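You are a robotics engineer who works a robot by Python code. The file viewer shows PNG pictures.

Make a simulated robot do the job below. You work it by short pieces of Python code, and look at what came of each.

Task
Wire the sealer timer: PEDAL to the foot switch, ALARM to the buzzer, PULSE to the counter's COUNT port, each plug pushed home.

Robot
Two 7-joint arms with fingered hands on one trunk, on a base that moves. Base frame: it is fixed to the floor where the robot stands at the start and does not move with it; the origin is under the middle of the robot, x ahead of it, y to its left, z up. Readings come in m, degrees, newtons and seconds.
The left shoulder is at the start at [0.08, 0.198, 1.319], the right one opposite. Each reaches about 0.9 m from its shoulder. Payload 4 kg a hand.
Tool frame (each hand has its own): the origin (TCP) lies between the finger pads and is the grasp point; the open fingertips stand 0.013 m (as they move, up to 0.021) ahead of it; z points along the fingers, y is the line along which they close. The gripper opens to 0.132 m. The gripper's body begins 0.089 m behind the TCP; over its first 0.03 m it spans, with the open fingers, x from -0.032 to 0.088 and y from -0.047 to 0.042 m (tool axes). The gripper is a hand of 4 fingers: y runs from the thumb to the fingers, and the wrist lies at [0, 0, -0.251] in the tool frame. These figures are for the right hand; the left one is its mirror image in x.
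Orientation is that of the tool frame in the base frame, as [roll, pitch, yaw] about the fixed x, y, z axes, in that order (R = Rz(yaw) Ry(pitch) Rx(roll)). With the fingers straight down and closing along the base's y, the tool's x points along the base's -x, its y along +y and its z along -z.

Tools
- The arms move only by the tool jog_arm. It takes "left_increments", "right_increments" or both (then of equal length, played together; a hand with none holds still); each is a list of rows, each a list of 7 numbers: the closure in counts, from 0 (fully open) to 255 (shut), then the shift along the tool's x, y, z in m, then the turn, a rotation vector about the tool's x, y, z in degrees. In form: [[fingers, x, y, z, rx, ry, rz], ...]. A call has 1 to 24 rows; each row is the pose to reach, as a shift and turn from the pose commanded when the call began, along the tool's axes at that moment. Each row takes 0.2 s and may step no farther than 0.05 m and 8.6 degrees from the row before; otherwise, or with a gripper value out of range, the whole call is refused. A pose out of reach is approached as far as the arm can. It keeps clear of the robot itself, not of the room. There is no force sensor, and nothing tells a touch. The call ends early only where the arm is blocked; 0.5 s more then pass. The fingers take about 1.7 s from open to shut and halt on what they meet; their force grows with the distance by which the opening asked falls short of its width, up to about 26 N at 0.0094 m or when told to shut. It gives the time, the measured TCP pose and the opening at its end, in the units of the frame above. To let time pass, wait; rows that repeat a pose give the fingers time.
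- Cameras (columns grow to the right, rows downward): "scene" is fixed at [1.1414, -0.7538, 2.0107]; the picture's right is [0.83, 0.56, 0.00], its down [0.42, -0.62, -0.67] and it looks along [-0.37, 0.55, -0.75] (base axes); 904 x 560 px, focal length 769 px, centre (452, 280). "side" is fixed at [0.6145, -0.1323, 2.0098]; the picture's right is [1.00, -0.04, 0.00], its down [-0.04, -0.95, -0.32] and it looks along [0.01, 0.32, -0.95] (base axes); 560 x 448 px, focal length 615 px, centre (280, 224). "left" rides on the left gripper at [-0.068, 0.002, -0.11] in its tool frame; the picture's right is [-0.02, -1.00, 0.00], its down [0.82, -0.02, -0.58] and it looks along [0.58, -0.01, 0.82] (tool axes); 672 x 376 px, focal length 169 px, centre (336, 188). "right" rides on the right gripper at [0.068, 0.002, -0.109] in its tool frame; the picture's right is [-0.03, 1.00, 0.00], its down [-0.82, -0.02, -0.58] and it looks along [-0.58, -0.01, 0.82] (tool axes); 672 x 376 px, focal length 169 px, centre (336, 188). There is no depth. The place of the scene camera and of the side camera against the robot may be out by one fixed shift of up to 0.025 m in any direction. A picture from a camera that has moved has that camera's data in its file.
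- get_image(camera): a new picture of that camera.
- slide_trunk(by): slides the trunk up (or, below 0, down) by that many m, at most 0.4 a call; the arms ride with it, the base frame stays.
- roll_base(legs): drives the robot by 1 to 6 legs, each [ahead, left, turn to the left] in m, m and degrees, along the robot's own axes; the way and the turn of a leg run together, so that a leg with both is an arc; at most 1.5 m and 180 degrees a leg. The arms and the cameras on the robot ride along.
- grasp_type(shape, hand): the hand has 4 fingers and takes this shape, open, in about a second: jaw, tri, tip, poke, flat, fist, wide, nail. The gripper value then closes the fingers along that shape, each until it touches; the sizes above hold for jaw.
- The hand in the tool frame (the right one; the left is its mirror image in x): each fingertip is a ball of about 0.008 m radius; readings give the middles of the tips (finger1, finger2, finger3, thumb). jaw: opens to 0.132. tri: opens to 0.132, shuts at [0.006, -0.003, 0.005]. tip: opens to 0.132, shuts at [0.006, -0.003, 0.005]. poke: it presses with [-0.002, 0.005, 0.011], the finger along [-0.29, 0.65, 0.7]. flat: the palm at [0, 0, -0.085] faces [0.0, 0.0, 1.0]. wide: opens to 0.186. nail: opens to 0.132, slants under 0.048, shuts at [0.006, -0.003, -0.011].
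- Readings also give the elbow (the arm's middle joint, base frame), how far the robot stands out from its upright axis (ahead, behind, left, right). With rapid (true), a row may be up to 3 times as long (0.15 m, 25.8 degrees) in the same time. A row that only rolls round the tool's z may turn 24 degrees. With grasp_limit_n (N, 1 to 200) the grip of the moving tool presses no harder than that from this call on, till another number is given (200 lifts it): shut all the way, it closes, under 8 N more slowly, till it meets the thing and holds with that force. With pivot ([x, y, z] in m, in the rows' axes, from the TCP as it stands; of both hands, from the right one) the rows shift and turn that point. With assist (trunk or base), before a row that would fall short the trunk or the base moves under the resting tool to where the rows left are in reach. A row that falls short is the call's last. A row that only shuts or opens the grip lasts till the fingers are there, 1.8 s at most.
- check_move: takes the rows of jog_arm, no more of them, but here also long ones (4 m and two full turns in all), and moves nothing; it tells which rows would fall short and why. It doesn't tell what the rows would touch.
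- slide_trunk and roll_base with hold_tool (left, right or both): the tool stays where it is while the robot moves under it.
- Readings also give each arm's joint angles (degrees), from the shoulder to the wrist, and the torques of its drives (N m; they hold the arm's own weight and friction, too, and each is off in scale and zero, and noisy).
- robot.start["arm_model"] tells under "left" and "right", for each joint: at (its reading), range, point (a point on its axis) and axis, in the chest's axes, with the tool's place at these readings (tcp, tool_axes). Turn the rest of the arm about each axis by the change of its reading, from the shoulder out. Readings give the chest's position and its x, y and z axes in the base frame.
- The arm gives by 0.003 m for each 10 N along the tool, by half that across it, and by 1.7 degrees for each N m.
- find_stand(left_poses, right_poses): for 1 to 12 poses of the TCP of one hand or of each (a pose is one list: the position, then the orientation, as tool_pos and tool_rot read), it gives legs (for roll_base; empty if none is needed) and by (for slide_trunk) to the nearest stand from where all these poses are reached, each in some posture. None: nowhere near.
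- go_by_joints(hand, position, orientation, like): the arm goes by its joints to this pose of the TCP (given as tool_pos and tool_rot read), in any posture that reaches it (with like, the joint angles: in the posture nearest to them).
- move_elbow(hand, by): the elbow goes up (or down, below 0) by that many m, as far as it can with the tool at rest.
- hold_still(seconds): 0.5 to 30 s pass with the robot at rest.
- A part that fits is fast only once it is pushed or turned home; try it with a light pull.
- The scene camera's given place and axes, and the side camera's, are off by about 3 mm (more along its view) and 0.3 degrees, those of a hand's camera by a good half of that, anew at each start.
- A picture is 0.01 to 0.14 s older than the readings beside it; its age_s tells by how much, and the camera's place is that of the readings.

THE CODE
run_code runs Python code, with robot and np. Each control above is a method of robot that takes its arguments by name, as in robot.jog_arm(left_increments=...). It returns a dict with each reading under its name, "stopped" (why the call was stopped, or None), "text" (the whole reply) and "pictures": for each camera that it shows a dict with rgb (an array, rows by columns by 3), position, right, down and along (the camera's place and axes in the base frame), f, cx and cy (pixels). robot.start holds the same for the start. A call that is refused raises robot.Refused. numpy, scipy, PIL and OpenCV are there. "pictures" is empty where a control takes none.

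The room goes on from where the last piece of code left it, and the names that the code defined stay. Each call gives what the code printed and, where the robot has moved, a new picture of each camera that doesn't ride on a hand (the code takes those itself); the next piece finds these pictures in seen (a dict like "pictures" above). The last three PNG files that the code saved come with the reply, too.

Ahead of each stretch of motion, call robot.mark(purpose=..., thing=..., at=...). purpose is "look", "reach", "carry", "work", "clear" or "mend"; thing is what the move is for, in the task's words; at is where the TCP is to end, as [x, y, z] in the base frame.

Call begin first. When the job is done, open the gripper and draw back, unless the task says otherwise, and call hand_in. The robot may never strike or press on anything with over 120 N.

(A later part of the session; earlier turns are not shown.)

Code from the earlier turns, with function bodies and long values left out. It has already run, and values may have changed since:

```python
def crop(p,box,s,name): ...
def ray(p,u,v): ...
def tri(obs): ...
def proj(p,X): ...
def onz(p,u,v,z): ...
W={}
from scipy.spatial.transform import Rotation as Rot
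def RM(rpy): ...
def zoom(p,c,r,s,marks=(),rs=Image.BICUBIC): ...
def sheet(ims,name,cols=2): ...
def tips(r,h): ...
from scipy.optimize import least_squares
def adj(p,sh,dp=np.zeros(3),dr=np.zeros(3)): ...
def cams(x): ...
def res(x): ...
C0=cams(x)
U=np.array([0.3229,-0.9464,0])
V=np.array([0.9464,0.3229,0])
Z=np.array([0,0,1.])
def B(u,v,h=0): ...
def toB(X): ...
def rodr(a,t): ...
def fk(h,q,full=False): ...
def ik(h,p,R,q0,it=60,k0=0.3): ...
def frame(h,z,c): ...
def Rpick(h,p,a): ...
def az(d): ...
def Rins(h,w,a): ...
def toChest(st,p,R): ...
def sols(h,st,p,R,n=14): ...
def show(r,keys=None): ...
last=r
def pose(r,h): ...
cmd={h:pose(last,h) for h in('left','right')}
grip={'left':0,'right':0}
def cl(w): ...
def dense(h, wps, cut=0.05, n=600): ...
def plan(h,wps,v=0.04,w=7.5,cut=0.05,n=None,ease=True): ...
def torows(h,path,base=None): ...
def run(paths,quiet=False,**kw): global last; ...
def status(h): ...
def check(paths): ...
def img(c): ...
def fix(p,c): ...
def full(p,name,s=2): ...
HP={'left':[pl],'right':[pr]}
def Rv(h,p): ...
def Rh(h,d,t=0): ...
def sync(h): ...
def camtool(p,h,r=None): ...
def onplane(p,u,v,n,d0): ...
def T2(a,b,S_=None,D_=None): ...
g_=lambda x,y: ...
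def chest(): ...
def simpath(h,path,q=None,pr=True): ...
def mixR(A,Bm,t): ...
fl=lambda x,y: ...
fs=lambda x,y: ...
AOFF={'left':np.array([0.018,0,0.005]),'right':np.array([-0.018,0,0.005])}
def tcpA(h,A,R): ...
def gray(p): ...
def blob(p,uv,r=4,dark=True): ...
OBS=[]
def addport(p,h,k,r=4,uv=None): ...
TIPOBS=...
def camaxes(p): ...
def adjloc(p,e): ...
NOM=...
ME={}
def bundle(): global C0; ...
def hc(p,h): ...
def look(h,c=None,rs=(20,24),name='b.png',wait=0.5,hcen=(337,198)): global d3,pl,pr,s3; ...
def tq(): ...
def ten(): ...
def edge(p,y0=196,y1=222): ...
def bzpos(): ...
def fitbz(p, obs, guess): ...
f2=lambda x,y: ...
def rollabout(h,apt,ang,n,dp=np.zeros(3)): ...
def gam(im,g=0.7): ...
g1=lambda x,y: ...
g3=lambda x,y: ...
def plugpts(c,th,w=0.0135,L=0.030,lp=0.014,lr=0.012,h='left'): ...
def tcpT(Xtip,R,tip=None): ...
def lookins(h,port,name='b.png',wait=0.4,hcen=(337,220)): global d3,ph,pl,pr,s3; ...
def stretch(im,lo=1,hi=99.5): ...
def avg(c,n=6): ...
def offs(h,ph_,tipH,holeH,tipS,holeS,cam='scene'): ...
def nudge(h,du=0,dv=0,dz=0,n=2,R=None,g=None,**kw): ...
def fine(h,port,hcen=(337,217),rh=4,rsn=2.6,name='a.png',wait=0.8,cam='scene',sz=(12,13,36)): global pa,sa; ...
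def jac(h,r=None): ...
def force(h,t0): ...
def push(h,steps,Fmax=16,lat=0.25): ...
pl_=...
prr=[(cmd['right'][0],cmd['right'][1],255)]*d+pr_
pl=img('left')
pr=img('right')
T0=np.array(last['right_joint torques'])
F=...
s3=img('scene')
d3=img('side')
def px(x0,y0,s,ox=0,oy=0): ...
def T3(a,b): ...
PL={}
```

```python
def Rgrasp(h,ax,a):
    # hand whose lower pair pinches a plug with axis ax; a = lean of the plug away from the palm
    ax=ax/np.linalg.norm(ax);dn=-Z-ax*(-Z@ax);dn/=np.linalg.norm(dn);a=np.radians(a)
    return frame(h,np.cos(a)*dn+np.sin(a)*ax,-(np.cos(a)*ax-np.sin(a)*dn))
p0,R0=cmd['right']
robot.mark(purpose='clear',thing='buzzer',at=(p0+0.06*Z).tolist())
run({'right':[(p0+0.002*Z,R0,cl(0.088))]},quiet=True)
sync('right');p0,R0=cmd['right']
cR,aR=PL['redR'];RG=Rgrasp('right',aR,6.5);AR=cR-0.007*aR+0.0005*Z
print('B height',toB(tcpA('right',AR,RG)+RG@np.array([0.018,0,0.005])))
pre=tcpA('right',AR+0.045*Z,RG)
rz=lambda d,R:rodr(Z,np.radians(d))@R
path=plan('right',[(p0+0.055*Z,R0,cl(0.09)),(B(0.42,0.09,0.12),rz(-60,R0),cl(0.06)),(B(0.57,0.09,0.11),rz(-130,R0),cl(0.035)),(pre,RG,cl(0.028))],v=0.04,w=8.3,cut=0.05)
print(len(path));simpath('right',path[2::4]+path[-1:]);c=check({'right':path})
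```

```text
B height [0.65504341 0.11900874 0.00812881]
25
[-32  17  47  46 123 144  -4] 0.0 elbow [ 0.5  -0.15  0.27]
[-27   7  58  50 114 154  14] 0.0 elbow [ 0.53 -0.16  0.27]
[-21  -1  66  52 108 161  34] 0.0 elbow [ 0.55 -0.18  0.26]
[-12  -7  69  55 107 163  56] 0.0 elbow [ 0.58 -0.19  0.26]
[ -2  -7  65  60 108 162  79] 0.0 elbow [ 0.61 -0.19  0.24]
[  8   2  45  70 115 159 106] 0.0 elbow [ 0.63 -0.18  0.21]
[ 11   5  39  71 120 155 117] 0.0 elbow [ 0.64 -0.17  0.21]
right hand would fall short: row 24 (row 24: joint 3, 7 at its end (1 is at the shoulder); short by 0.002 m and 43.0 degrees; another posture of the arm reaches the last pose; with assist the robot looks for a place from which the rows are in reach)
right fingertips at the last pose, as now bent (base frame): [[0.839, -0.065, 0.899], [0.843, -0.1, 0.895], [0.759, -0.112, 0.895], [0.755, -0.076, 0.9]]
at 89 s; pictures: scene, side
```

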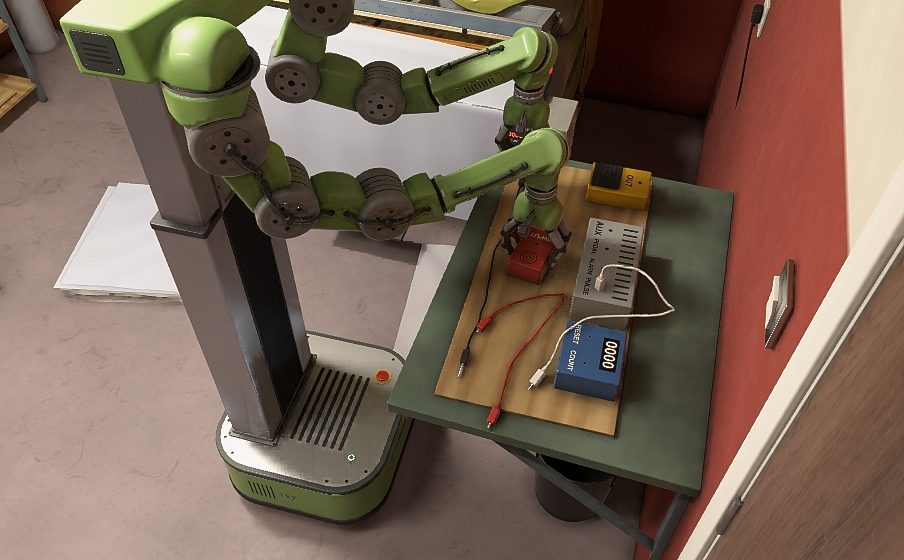

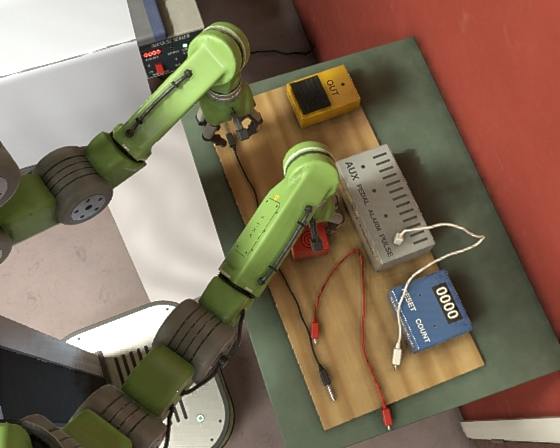

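```python
def torows(h,path,base=None):
    p0,R0=base or cmd[h];out=[];prev=np.zeros(3)
    for p,R,g in path:
        rv=np.degrees(Rot.from_matrix(R0.T@R).as_rotvec());n=np.linalg.norm(rv)
        if n>1e-6:
            alt=rv*(n-360)/n
            if np.linalg.norm(alt-prev)<np.linalg.norm(rv-prev): rv=alt
        prev=rv;out.append([float(np.clip(g,0,255))]+[float(a) for a in R0.T@(p-p0)]+[float(a) for a in rv])
    return out
print(np.round(torows('right',path)[-3:],2))
c=check({'right':path})
if 'every row' in c['text']:
    robot.mark(purpose='reach',thing='red plug',at=pre.tolist())
    run({'right':path[:13]},quiet=True) if False else None
    run({'right':path})
    pr=img('right');HP['right'].append(pr);full(pr,'a.png')
    zoom(pr,(337,180),(45,45),10,[proj(hc(pr,'right'),cR),proj(hc(pr,'right'),cR+0.0247*aR),proj(hc(pr,'right'),cR-0.025*aR)]).save('b.png')
```

```text
[[ 1.9807e+02  3.3000e-01 -6.0000e-02 -3.0000e-02 -6.4500e+00  6.4000e-01
   1.7059e+02]
 [ 2.0016e+02  3.4000e-01 -6.0000e-02 -2.0000e-02 -7.8000e+00  5.6000e-01
   1.7849e+02]
 [ 2.0091e+02  3.5000e-01 -7.0000e-02 -2.0000e-02 -8.3100e+00  5.4000e-01
   1.8134e+02]]
every row is in reach
right fingertips at the last pose, as now bent (base frame): [[0.848, -0.063, 0.899], [0.853, -0.099, 0.896], [0.751, -0.113, 0.895], [0.747, -0.077, 0.9]]
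right t 95.8 B [0.672  0.114  0.0561] err mm(uvz) [-1.1 -1.5 -0.5] rot err [ 0.5 -0.2  0.2] w 0.0295 q [10.7, 8.9, 29.1, 78.9, 114.3, 160.5, 112.1]
at 96 s; pictures: scene, side, a.png, b.png
```

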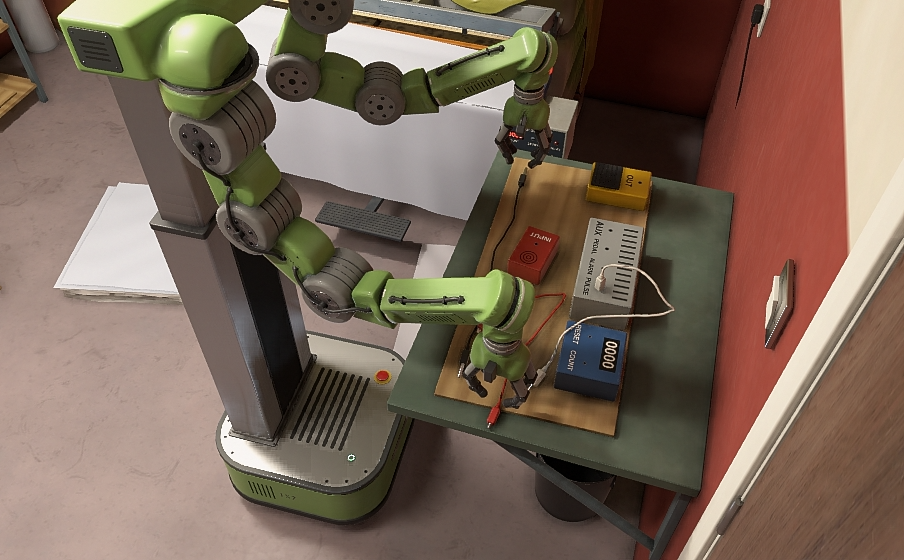

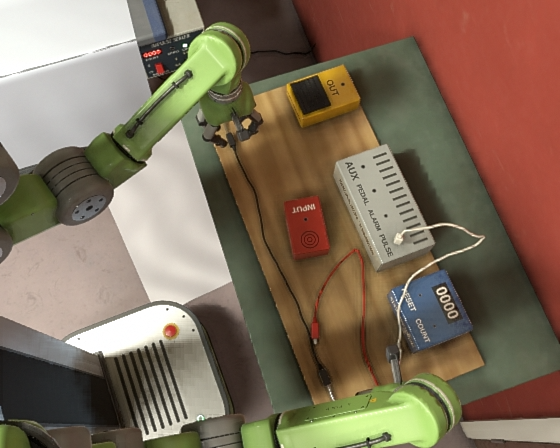

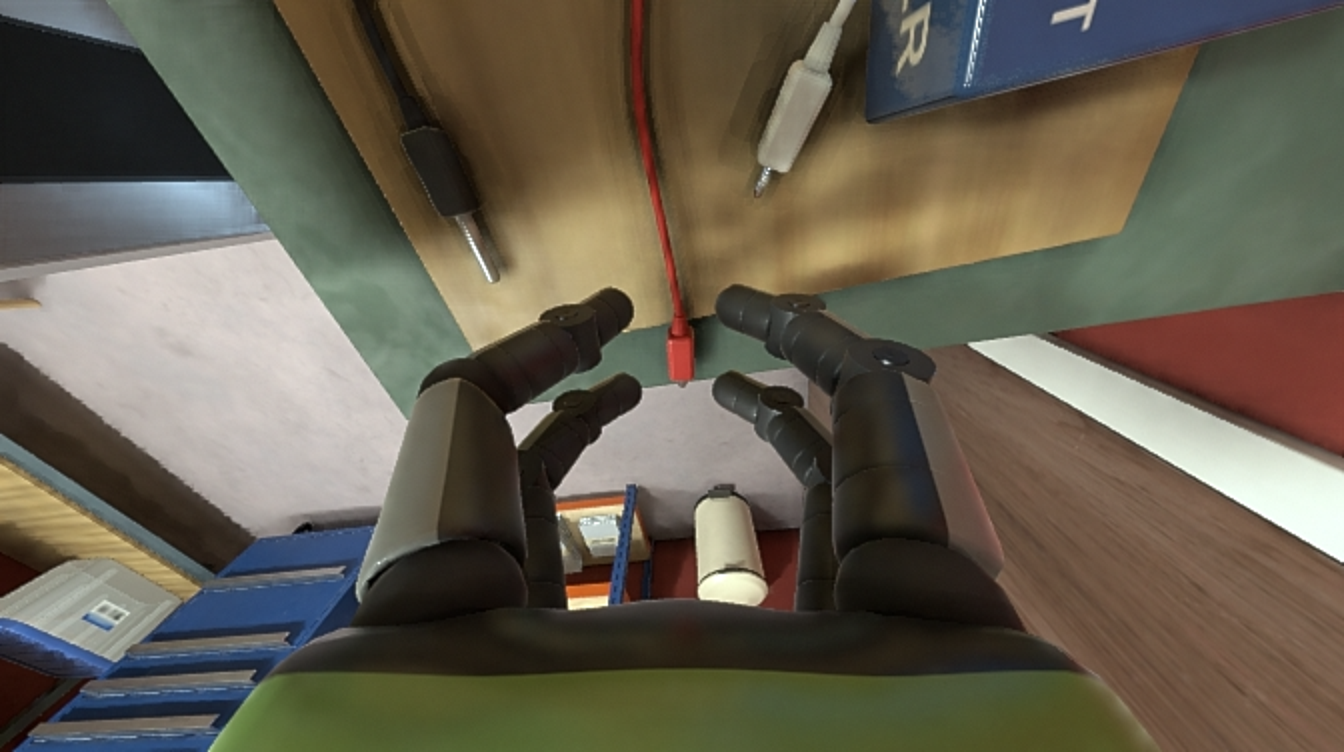

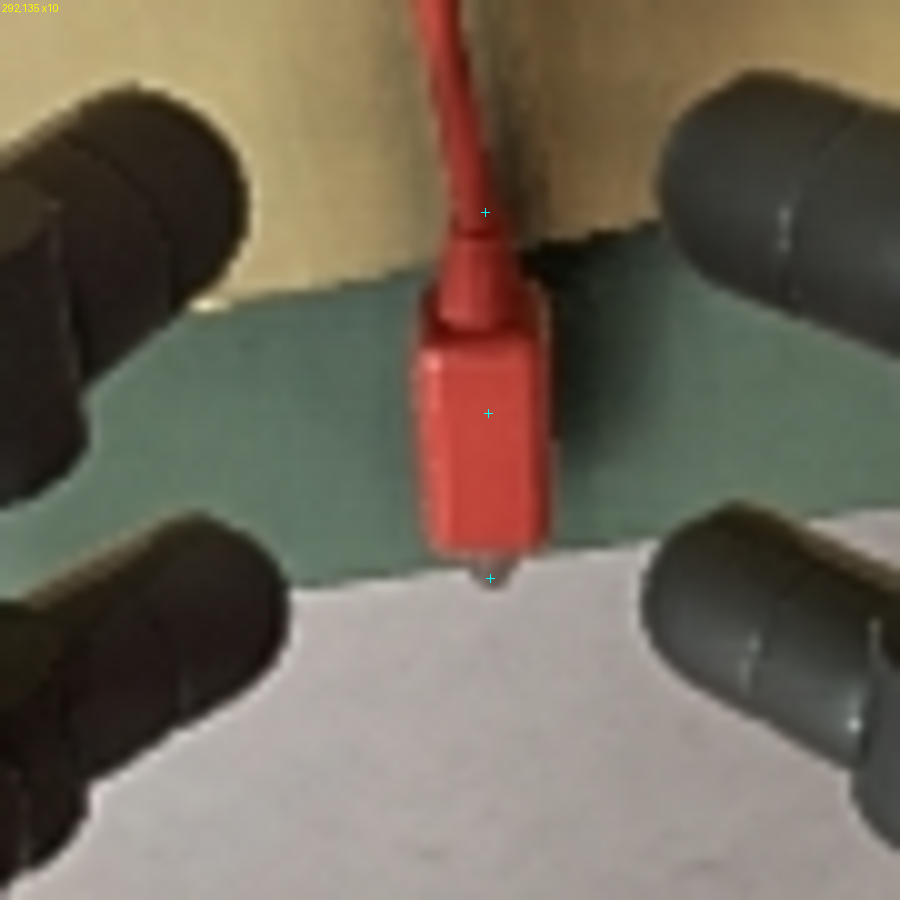

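```python
TIPOBS+= [('right',[0.018,-0.023,0.0052],(306.1,155)),('right',[0.018,0.023,0.0052],(368.9,153.3)),('right',[-0.018,-0.023,0.0052],(311.6,196)),('right',[-0.018,0.023,0.0052],(365.5,194.8))]
addport(HP['right'][-2],'right','alarm',8,(93,167.5));addport(HP['right'][-2],'right','pedal',6,(162,228.5))
OBS.append((pr,'right','b_fr',np.array([1122,233])/2,0.6))
addport(HP['left'][-1],'left','out',6,(110,178.5))
bundle();CT={h:adjloc(NOM[h],ME[h]) for h in NOM}
print(proj(CT['right'],[-0.018,0,0.005]),proj(CT['left'],[0.018,0,0.005]))
t_c=camtool(pr,'right');print(t_c['position'])
sync('right');tg=tcpA('right',AR,RG)
robot.mark(purpose='reach',thing='red plug',at=tg.tolist())
run({'right':plan('right',[(tg,RG,cl(0.024))],n=4)})
look('right',hcen=(338,195));
```

```text
alarm [ 93.29 167.77] [ 98.65 166.97]
pedal [162.09 228.37] [164.65 226.17]
out [109.8  178.57] [111.02 178.69]
alarm [0.3663 0.2457 0.071 ]; aux [0.2595 0.2461 0.0711]; b_fr [ 6.788e-01  3.174e-01 -2.000e-04]; b_nl [ 0.0004  0.0002 -0.0003]; b_nr [ 6.784e-01 -8.000e-04 -4.000e-04]; count [0.5846 0.2451 0.0572]; input [0.2802 0.1079 0.0491]; out [0.0648 0.2894 0.0425]; pedal [0.3124 0.2458 0.0711]; pulse [0.4194 0.2455 0.0711]; reset [0.5247 0.2452 0.0572]; 
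rms 0.4009412300508227 [-0.002   0.0112 -0.0066 -0.0005  0.0015 -0.0035  0.0011 -0.0033  0.0011
  0.0004 -0.0013  0.0033 -0.0015 -0.0013 -0.0037 -0.001   0.0005  0.0008
 -0.      0.0007  0.0016 -0.0016 -0.0011  0.0029  0.0023 -0.0012 -0.0004]
[[-0.1 -0.3 -0.2 -0.1  0.   0.1  0.1 -0.2  0.  -0.2  0.1  0.1 -0.   0.4
   0.1 -0.  -0.2  0.1]
 [-0.1 -0.5  0.  -0.1 -0.  -0.1  0.3  0.1  0.1  0.2 -0.2 -0.2 -0.3  0.4
  -0.1  0.1 -0.8 -0.2]]
[338.37169195 195.02140541] [336.81277532 192.5580309 ]
[ 0.06704851  0.00099101 -0.10928557]
right t 97.1 B [0.6744 0.1146 0.0142] err mm(uvz) [ 1.3 -1.   2.6] rot err [-0.3  0.2  0.1] w 0.0258 q [11.1, 12.9, 15.8, 83.2, 127.6, 145.4, 124.2]
at 97 s; pictures: scene, side, b.png
```

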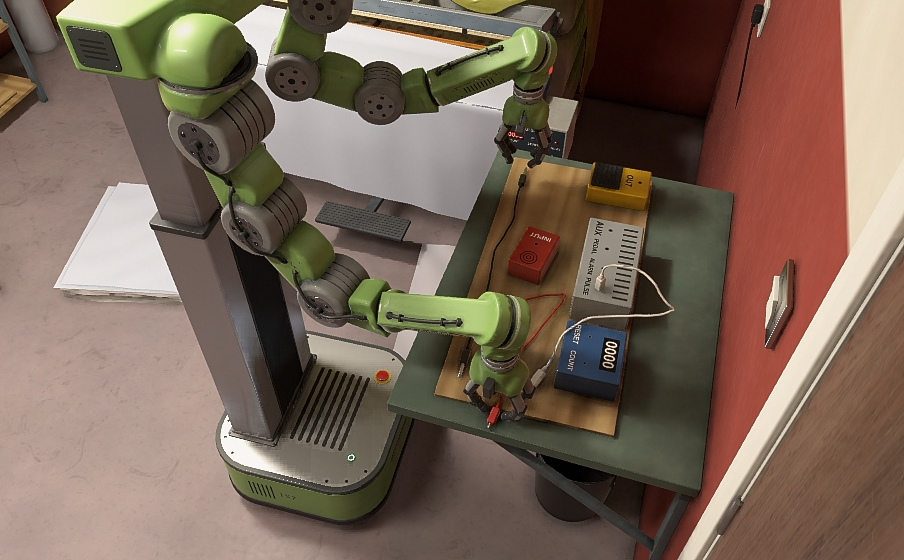

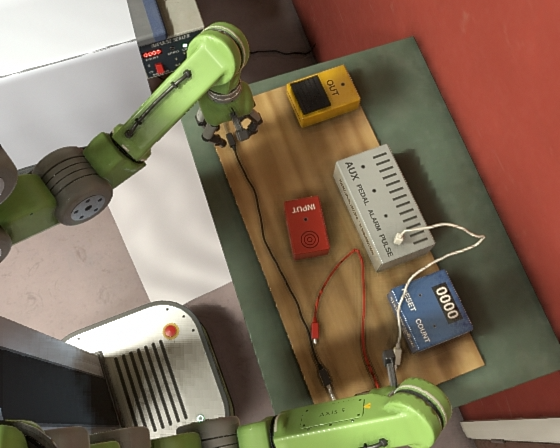

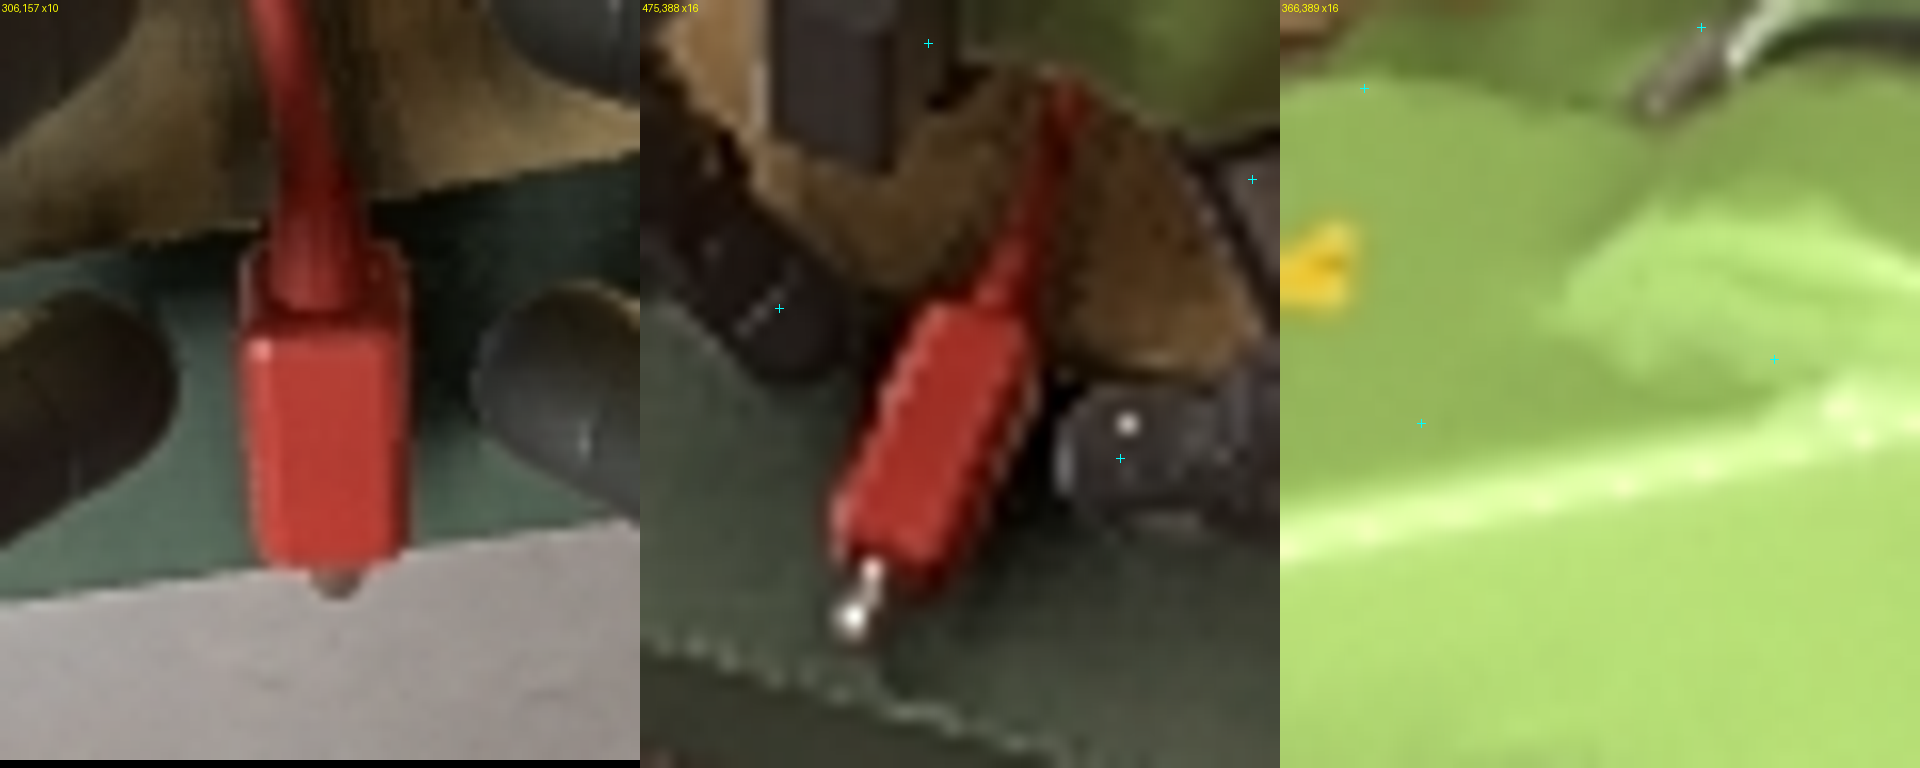

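```python
APX={'left':(336.5,192.5),'right':(338.5,195.3)}
def relA(h,p,cH,cS,aS,cam='scene'):
    X,e=tri([(hc(p,h),*cH),(C0[cam],*cS)]);XA,e2=tri([(hc(p,h),*APX[h]),(C0[cam],*aS)]);t,R=pose(last,h)
    print('plug',np.round(toB(X),4),'A',np.round(toB(XA),4),'res',np.round([e[0],e2[0]],4),'plug-A tool',np.round(R.T@(X-XA),4));return R.T@(X-XA)
d=relA('right',pr,(338.5,197.5),(493.4,415.8),(494.5,412.5))
p0,R0=cmd['right'];corr=np.array([d[0]+0.007,d[1],min(d[2]-0.0008,0.0024)]);print(corr);assert np.linalg.norm(corr)<0.007
tg=p0+R0@corr;T0=np.array(last['right_joint torques'])
run({'right':[(tg,R0,cl(0.021)),(tg,R0,cl(0.018)),(tg,R0,255)]});print(force('right',T0));show(last,['right_finger'])
look('right',hcen=(338,195));
```

```text
plug [0.6963 0.1107 0.0025] A [0.6917 0.1115 0.0063] res [0.0002 0.0003] plug-A tool [-0.005   0.0001  0.0034]
[2.00032508e-03 5.50023791e-05 2.40000000e-03]
right t 98.4 B [0.6732 0.1148 0.0113] err mm(uvz) [ 2.3 -1.3  2. ] rot err [-0.2 -0.1  0.1] w 0.0149 q [10.7, 12.9, 15.5, 83.3, 127.7, 144.8, 125.0]
[-2.8  1.4  1.3]
right_fingertips [[0.0183, 0.0034, -0.0002], [-0.0176, 0.0121, 0.0025], [-0.0179, -0.0119, 0.003], [0.0189, -0.008, 0.0021]]
at 98 s; pictures: scene, side, b.png
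```

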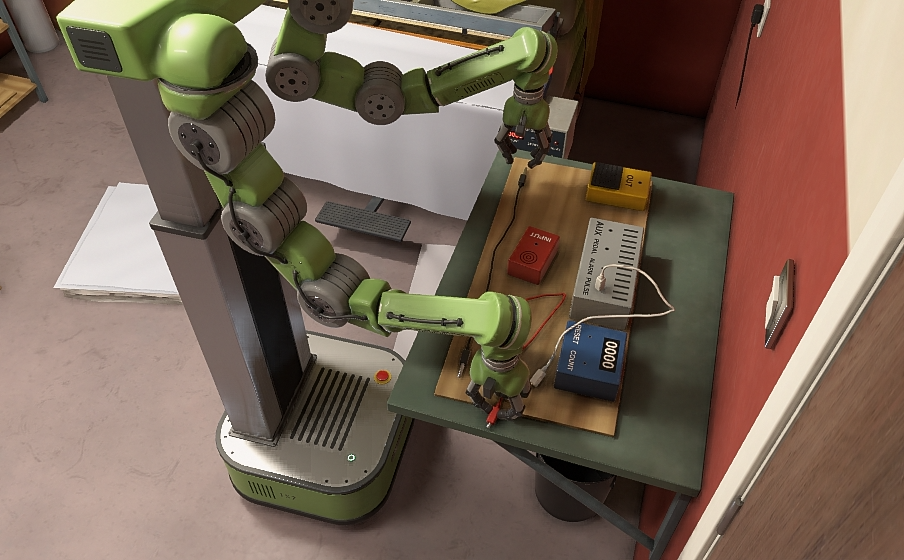

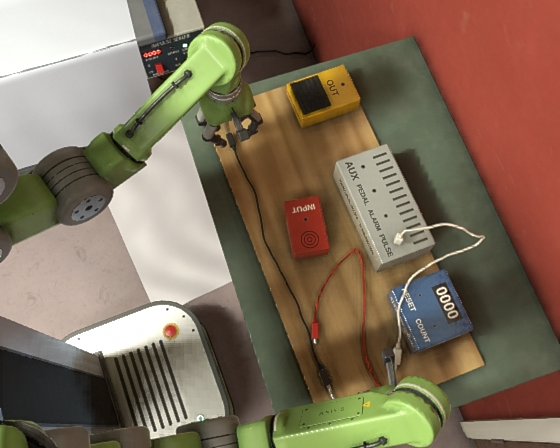

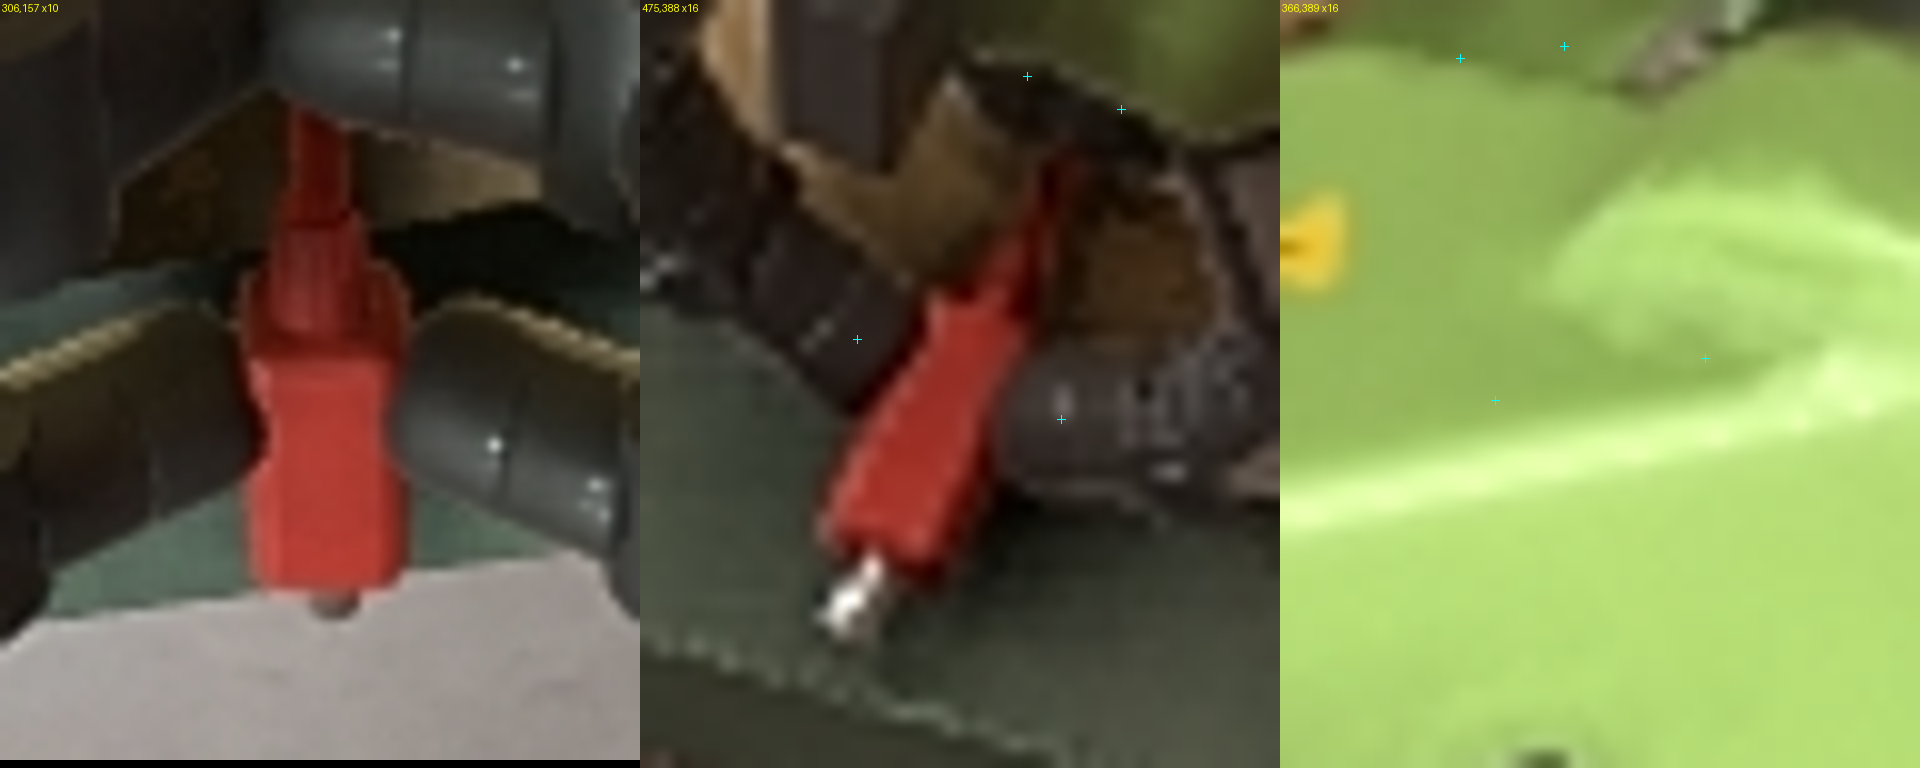

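```python
def fitplug(h,ob,th0,lp,sig=3.0,zA=None):
    def f(x):
        P=plugpts(x[:3],x[3],lp=lp,lr=0.010,h=h);r=[(proj(CT[h],P[k])-ob[k])/0.5 for k in ob]
        r.append([(np.degrees(x[3])-th0)/sig])
        if zA is not None:
            sx=1 if h=='left' else -1;r.append([(x[2]-(abs(x[0])-0.018)*np.tan(x[3])-zA)/0.001])
        return np.concatenate(r)
    so=least_squares(f,[0.025*(1 if h=='left' else -1),0,0.005,np.radians(th0)]);x=so.x
    tip=plugpts(x[:3],x[3],lp=lp,h=h)['tip'];print('centre',np.round(x[:3],4),'pitch',round(np.degrees(x[3]),1),'tip',np.round(tip,4),np.round(so.fun,1));return tip,np.degrees(x[3])
f=px(306,157,10)
TIP,th=fitplug('right',dict(rt=f(318,200),rb=f(322,300),fr=f(322,258),nb=f(328,591),tip=f(333,598)),6,0.0097,zA=0.0055)
Xt,e=tri([(hc(pr,'right'),*f(333,598)),(C0['scene'],*px(475,388,16,640)(842,625))]);t,R=pose(last,'right');print(np.round(R.T@(Xt-t),4),e)
sync('right');p0,R0=cmd['right']
for azz in(0,-15):
    RI=Rh('right',azz,th);hov=tcpT(W['alarm']+0.012*Z,RI)
    path=plan('right',[(p0+0.05*Z,R0,255),(B(0.56,0.09,0.15),mixR(R0,RI,0.55),255),(hov-0.075*V+0.02*Z+0.02*U,RI,255),(hov,RI,255)],v=0.04,w=7.5,cut=0.06)
    print(azz,len(path));simpath('right',path[2::3]+path[-1:]);c=check({'right':path})
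```

```text
centre [-0.0243  0.      0.0066] pitch 8.1 tip [-0.0488  0.      0.0101] [ 0.4  0.7  0.1 -0.  -0.1 -1.   0.2 -0.3 -0.7  0.8  0.7  0.2]
[-0.0472  0.0002  0.008 ] [0.00047366127600230527, 0.0004736612760022944]
0 19
[ 12   6  25  91 124 158 124] 0.0 elbow [ 0.64 -0.2   0.19]
[ 12   2  12 117 148 139 157] 0.0 elbow [ 0.63 -0.25  0.16]
[  8  -5   2 136 164 112 172] 0.1015 elbow [ 0.61 -0.32  0.14]
[-11  -9  -6 138 164  73 172] 0.3186 elbow [ 0.62 -0.36  0.14]
[-31  -5 -12 125 129  43 172] 0.643 elbow [ 0.63 -0.35  0.14]
[-38  11 -13 101  92  45 172] 0.8638 elbow [ 0.58 -0.28  0.14]
[-38  18 -11  96 102  56 172] 0.7672 elbow [ 0.55 -0.25  0.15]
right hand would fall short: row 8, 9, 10, 11, 12, 13, 14, 15, 16, 17, 18, 19 (row 8: joint 7 at its end (1 is at the shoulder); short by 0.012 m and 5.0 degrees; another posture of the arm reaches the last pose; with assist the robot looks for a place from which the rows are in reach)
right fingertips at the last pose, as now bent (base frame): [[0.827, 0.242, 0.997], [0.828, 0.233, 0.96], [0.82, 0.256, 0.961], [0.825, 0.253, 0.997]]
-15 20
[ 11   6  25  92 124 156 126] 0.0 elbow [ 0.64 -0.2   0.18]
[ 10   1  12 118 145 137 160] 0.0 elbow [ 0.63 -0.25  0.15]
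[  3  -5   1 137 157 110 172] 0.12 elbow [ 0.61 -0.32  0.14]
[-17  -9  -6 140 148  78 172] 0.3553 elbow [ 0.62 -0.37  0.14]
[-36  -4 -12 126 113  60 172] 0.6487 elbow [ 0.63 -0.35  0.14]
[-46  14 -15  96  71  70 172] 0.8814 elbow [ 0.56 -0.28  0.15]
[-45  29 -11  82  83  83 172] 0.7907 elbow [ 0.5  -0.21  0.18]
right hand would fall short: row 8, 9, 10, 11, 12, 13, 14, 15, 16, 17, 18, 19, 20 (row 8: joint 7 at its end (1 is at the shoulder); short by 0.015 m and 7.0 degrees; another posture of the arm reaches the last pose; with assist the robot looks for a place from which the rows are in reach)
right fingertips at the last pose, as now bent (base frame): [[0.826, 0.242, 0.997], [0.825, 0.233, 0.961], [0.823, 0.257, 0.961], [0.827, 0.253, 0.997]]
at 98 s; pictures: scene, side
```

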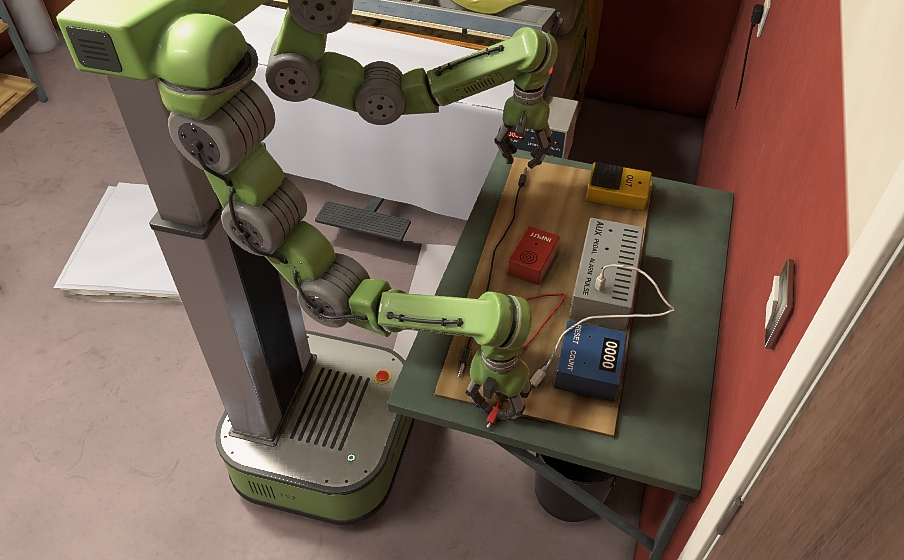

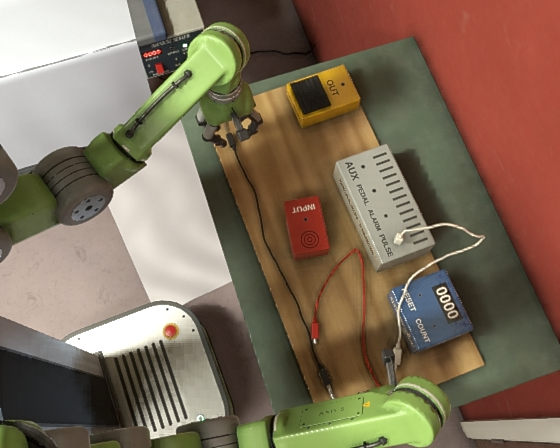

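```python
def rzl(d): return rodr([0,0,1],np.radians(d))
RI=Rh('right',-8,7.5);hov=tcpT(W['alarm']+0.012*Z,RI)
p0,R0=cmd['right'];save=dict(cmd);gs=dict(grip)
Ra=rodr(U,np.radians(24))@R0
pa_=plan('right',[(p0+0.04*Z,mixR(R0,Ra,0.3),255),(B(0.65,0.105,0.11),Ra,255)],v=0.035,w=8,ease=False)
pb_=[];n=10;pS=pa_[-1][0];pE=B(0.53,0.10,0.17)
for i in range(1,n+1): pb_.append((pS+(pE-pS)*i/n,Ra@rzl(-190*i/n),255))
cmd['right']=pb_[-1][:2]
pc_=plan('right',[(hov-0.085*V+0.025*Z+0.012*U,RI,255),(hov,RI,255)],v=0.035,w=8.2,cut=0.05)
cmd.update(save)
path=pa_+pb_+pc_;print(len(pa_),len(pb_),len(pc_))
Q=simpath('right',path,pr=False)
for i in range(0,len(path),2):
    p,R,g=path[i];print(i,np.round(Q[i]).astype(int),np.round(toB(p),2),'wrist',np.round(toB(p-0.251*R[:,2]),2),'cam',np.round(toB(p+R@np.array([0.08,0,-0.11])),2))
c=check({'right':path})
```

```text
4 10 16
0 [ 11   9  19  89 128 146 124] [0.67 0.11 0.04] wrist [0.69 0.09 0.29] cam [0.6  0.12 0.16]
2 [ 11   1  22 105 134 141 129] [0.66 0.11 0.09] wrist [0.68 0.03 0.32] cam [0.59 0.09 0.2 ]
4 [  8  -4  25 111 136 137 115] [0.64 0.1  0.12] wrist [ 0.66 -0.    0.34] cam [0.57 0.05 0.22]
6 [  4  -8  32 108 134 139  80] [0.61 0.1  0.13] wrist [ 0.63 -0.    0.35] cam [0.57 0.   0.21]
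8 [  0 -12  41 104 132 139  45] [0.59 0.1  0.14] wrist [ 0.61 -0.    0.37] cam [ 0.59 -0.02  0.21]
10 [ -4 -16  50  99 131 138  11] [0.57 0.1  0.15] wrist [ 0.59 -0.    0.38] cam [ 0.62 -0.    0.22]
12 [ -8 -20  59  93 130 136 -23] [0.54 0.1  0.16] wrist [ 0.56 -0.01  0.39] cam [0.63 0.03 0.25]
14 [-13 -22  63  90 128 133 -40] [0.52 0.1  0.17] wrist [ 0.54 -0.01  0.39] cam [0.61 0.06 0.27]
16 [-23 -22  61  90 120 123 -39] [0.5  0.11 0.17] wrist [ 0.48 -0.03  0.38] cam [0.57 0.06 0.28]
18 [-32 -21  57  89 113 113 -39] [0.48 0.12 0.17] wrist [ 0.43 -0.05  0.35] cam [0.52 0.07 0.28]
20 [-39 -20  53  86 106 102 -38] [0.45 0.13 0.16] wrist [ 0.39 -0.06  0.31] cam [0.48 0.07 0.28]
22 [-44 -19  49  83  99  92 -38] [0.43 0.14 0.16] wrist [ 0.36 -0.08  0.27] cam [0.44 0.07 0.28]
24 [-47 -18  44  79  93  81 -37] [0.4  0.15 0.16] wrist [ 0.35 -0.09  0.23] cam [0.4  0.06 0.27]
26 [-47 -15  39  75  87  68 -34] [0.38 0.16 0.16] wrist [ 0.34 -0.08  0.19] cam [0.36 0.07 0.25]
28 [-41  -1  33  63  87  60 -27] [0.37 0.23 0.14] wrist [ 0.33 -0.02  0.17] cam [0.35 0.13 0.23]
every row is in reach
right fingertips at the last pose, as now bent (base frame): [[0.826, 0.242, 0.997], [0.826, 0.233, 0.96], [0.821, 0.257, 0.961], [0.826, 0.253, 0.997]]
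at 98 s; pictures: scene, side
```

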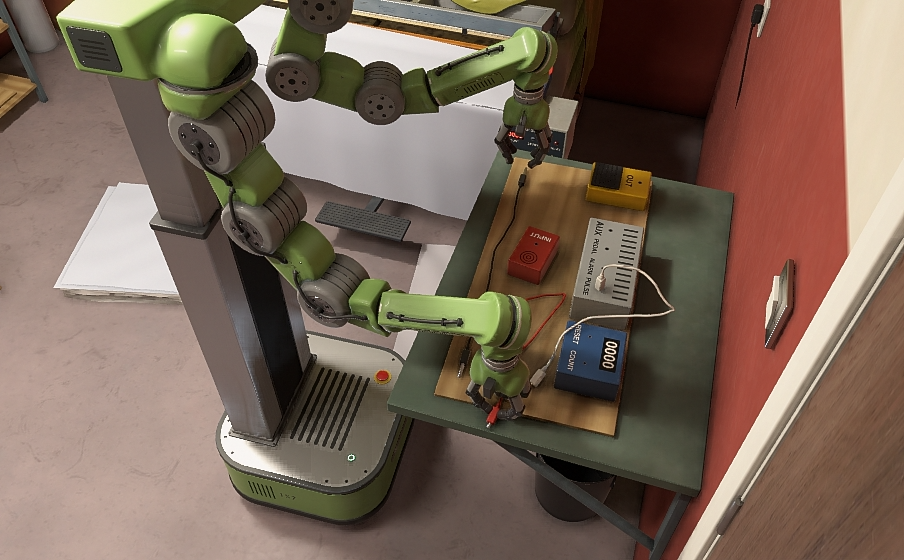

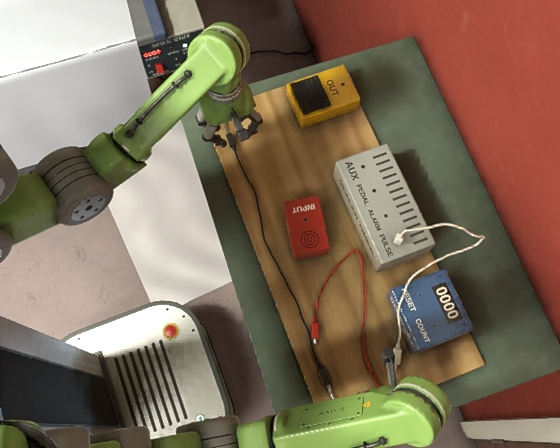

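```python
robot.mark(purpose='carry',thing='red plug to ALARM',at=hov.tolist())
try: run({'right':pa_+pb_})
except robot.Refused as e:
    print('refused',e);run({'right':pa_})
    try: run({'right':pb_})
    except robot.Refused as e:
        print('refused',e);run({'right':plan('right',[((pS+pE)/2,Ra@rzl(-95),255),(pE,Ra@rzl(-190),255)],w=8.4,cut=0,ease=False)})
pr=img('right');full(pr,'a.png')
```

```text
refused row 5 steps farther than a row can; nothing moved
right t 99.8 B [0.648  0.1042 0.1053] err mm(uvz) [-2.  -0.7 -4.7] rot err [ 0.2 -0.1  0.1] w 0.0122 q [10.1, -2.2, 20.0, 113.4, 137.8, 136.3, 133.7]
refused row 1 steps farther than a row can; nothing moved
right t 105.0 B [0.5302 0.0997 0.1663] err mm(uvz) [ 0.2 -0.3 -3.7] rot err [-0.1 -0.2 -0.1] w 0.011 q [-10.4, -17.8, 56.1, 95.1, 128.0, 137.8, -41.6]
at 105 s; pictures: scene, side, a.png
```

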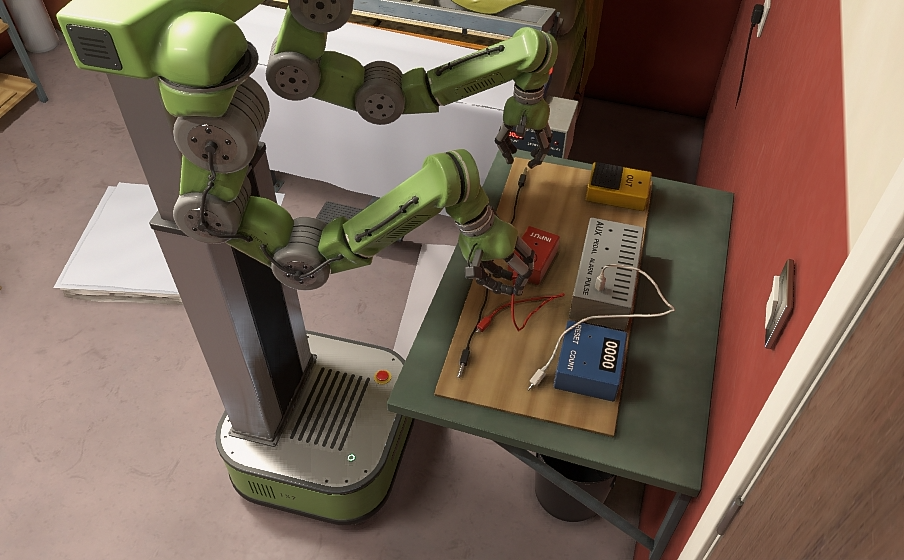

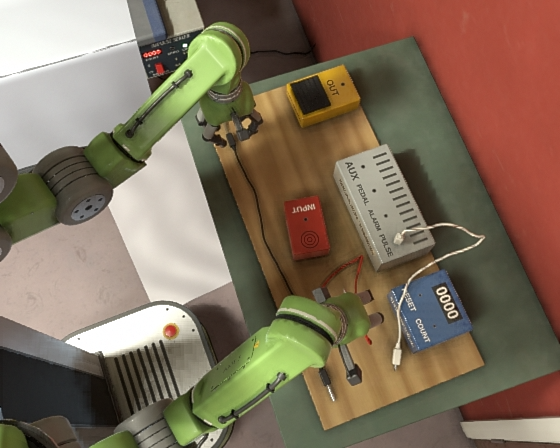

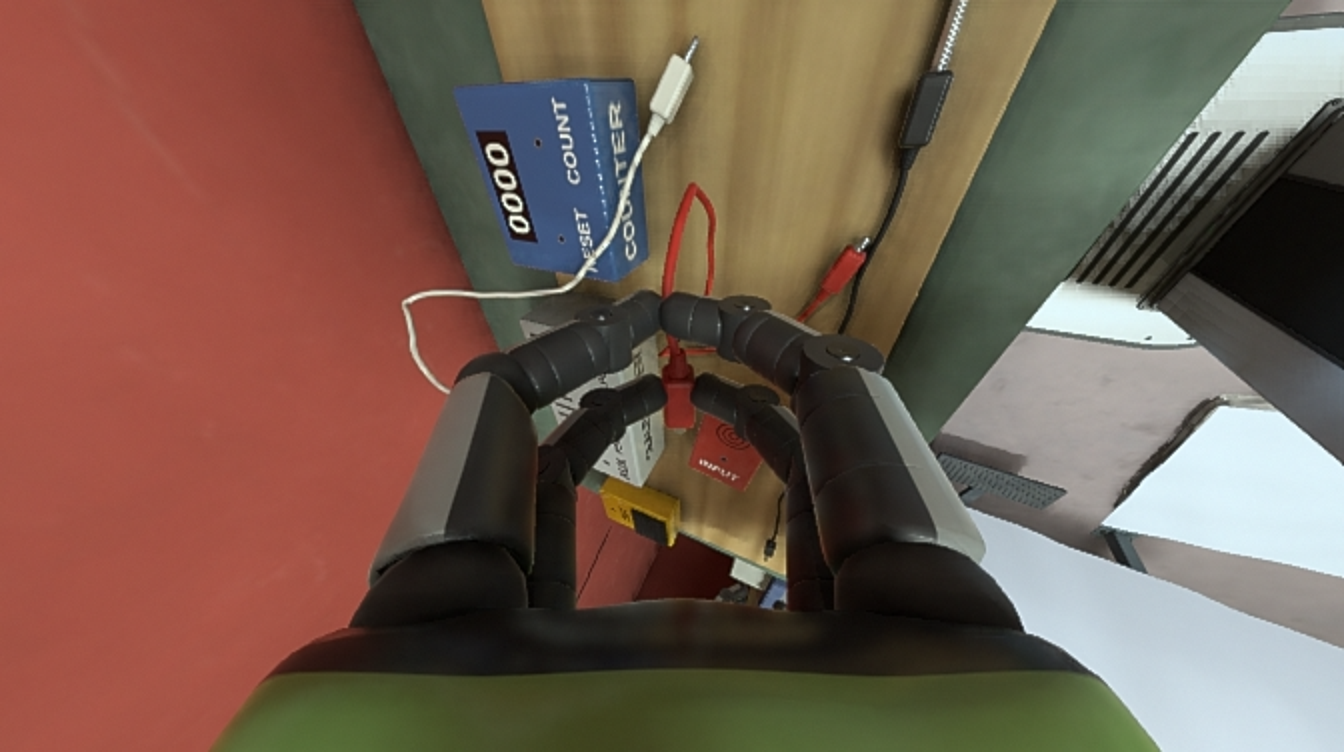

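```python
show(last,['right_finger'])
t,R=pose(last,'right');s3=img('scene')
sheet([stretch(zoom(pr,(339,198),(18,28),17)),stretch(zoom(HP['right'][-1],(339,198),(18,28),17)),stretch(zoom(s3,proj(C0['scene'],t+R@AOFF['right']),(18,28),17))],'a.png',3)
```

```text
right_fingertips [[0.0176, 0.0021, 0.0002], [-0.0178, 0.0124, 0.0038], [-0.0179, -0.0112, 0.004], [0.0179, -0.0104, 0.004]]
at 108 s; pictures: a.png
```

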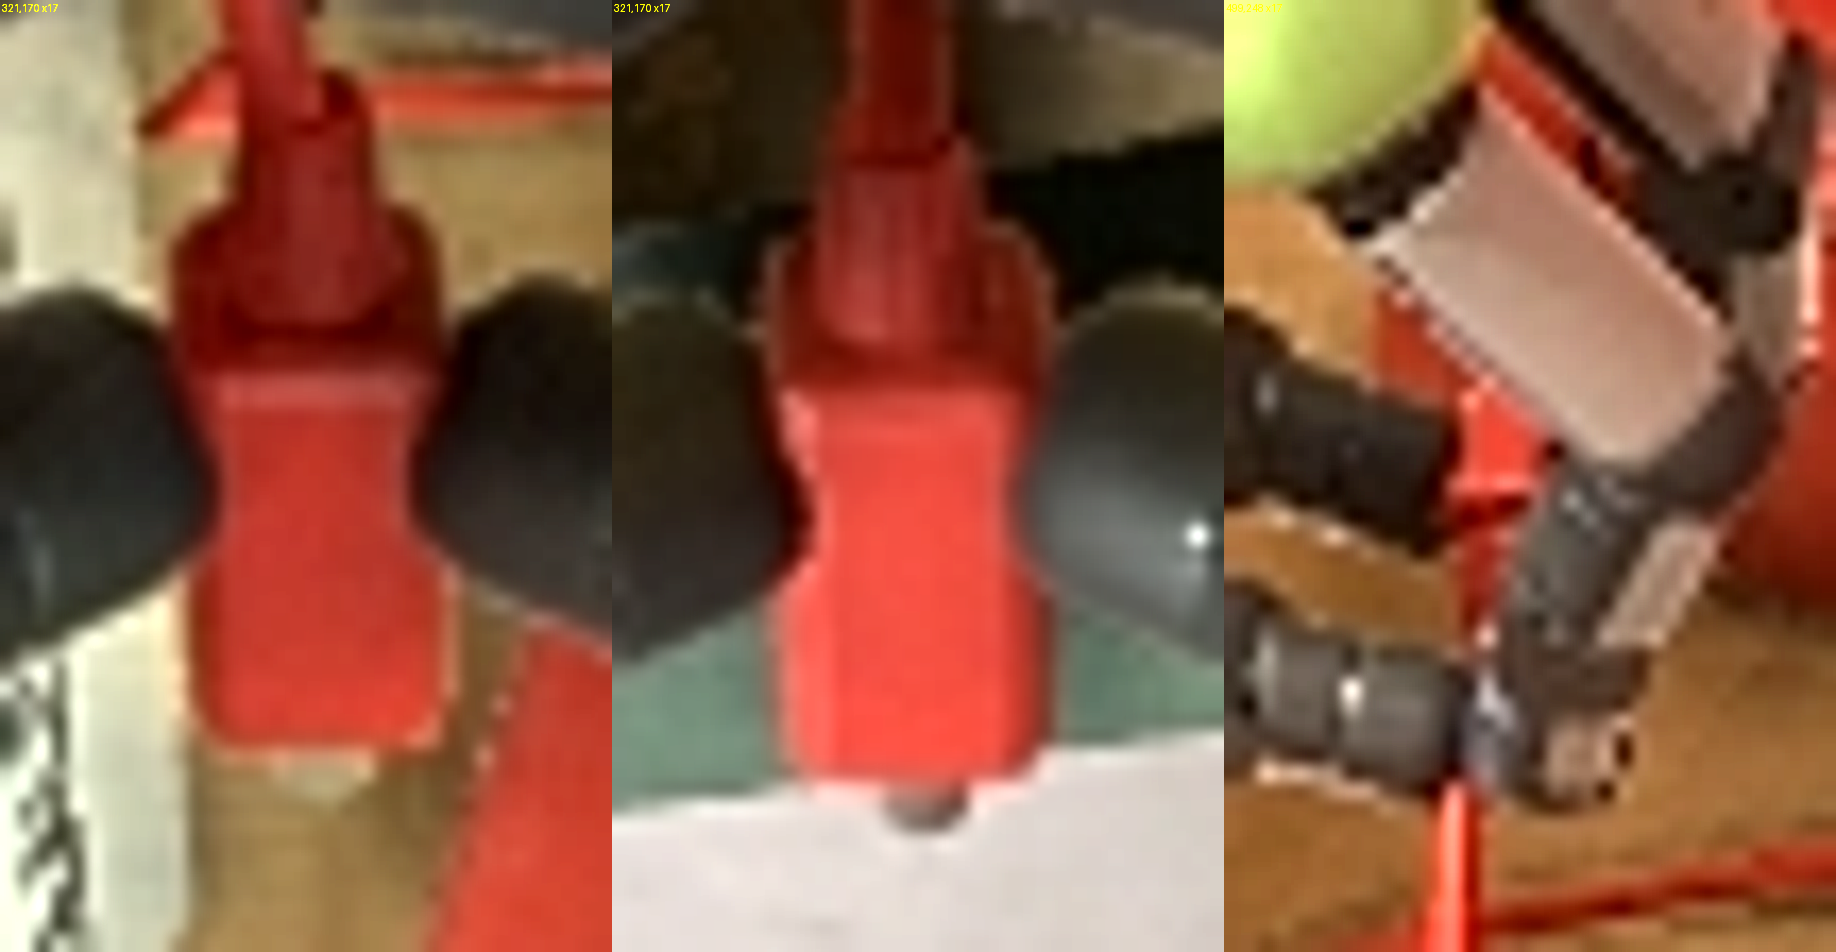

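```python
f=px(321,170,17)
TIP,th=fitplug('right',dict(rt=f(305,100),rb=f(310,270),fr=f(310,205),nb=f(322,748),tip=f(325,768)),6,0.0097,zA=0.0072)
sync('right');RI=Rh('right',-8,th);hov=tcpT(W['alarm']+0.012*Z,RI)
pc_=plan('right',[(hov-0.085*V+0.025*Z+0.012*U,RI,255),(hov,RI,255)],v=0.035,w=8.2,cut=0.05)
robot.mark(purpose='carry',thing='red plug to ALARM',at=hov.tolist())
run({'right':pc_});lookins('right','alarm',hcen=(339,220));full(ph,'a.png')
```

```text
centre [-0.0245  0.0009  0.0088] pitch 9.0 tip [-0.0489  0.0009  0.0126] [ 0.5  1.   0.2 -0.1 -0.  -1.8 -0.2  0.5 -0.6  0.6  1.   0.5]
right t 111.8 B [0.3645 0.2409 0.135 ] err mm(uvz) [-0.2 -0.2  1.7] rot err [-0.  -0.   0.1] w 0.011 q [-40.9, 2.8, 26.9, 65.3, 89.7, 59.8, -29.9]
tip-port mm [-0.2 -0.2 13.7]
at 112 s; pictures: scene, side, b.png, a.png
```

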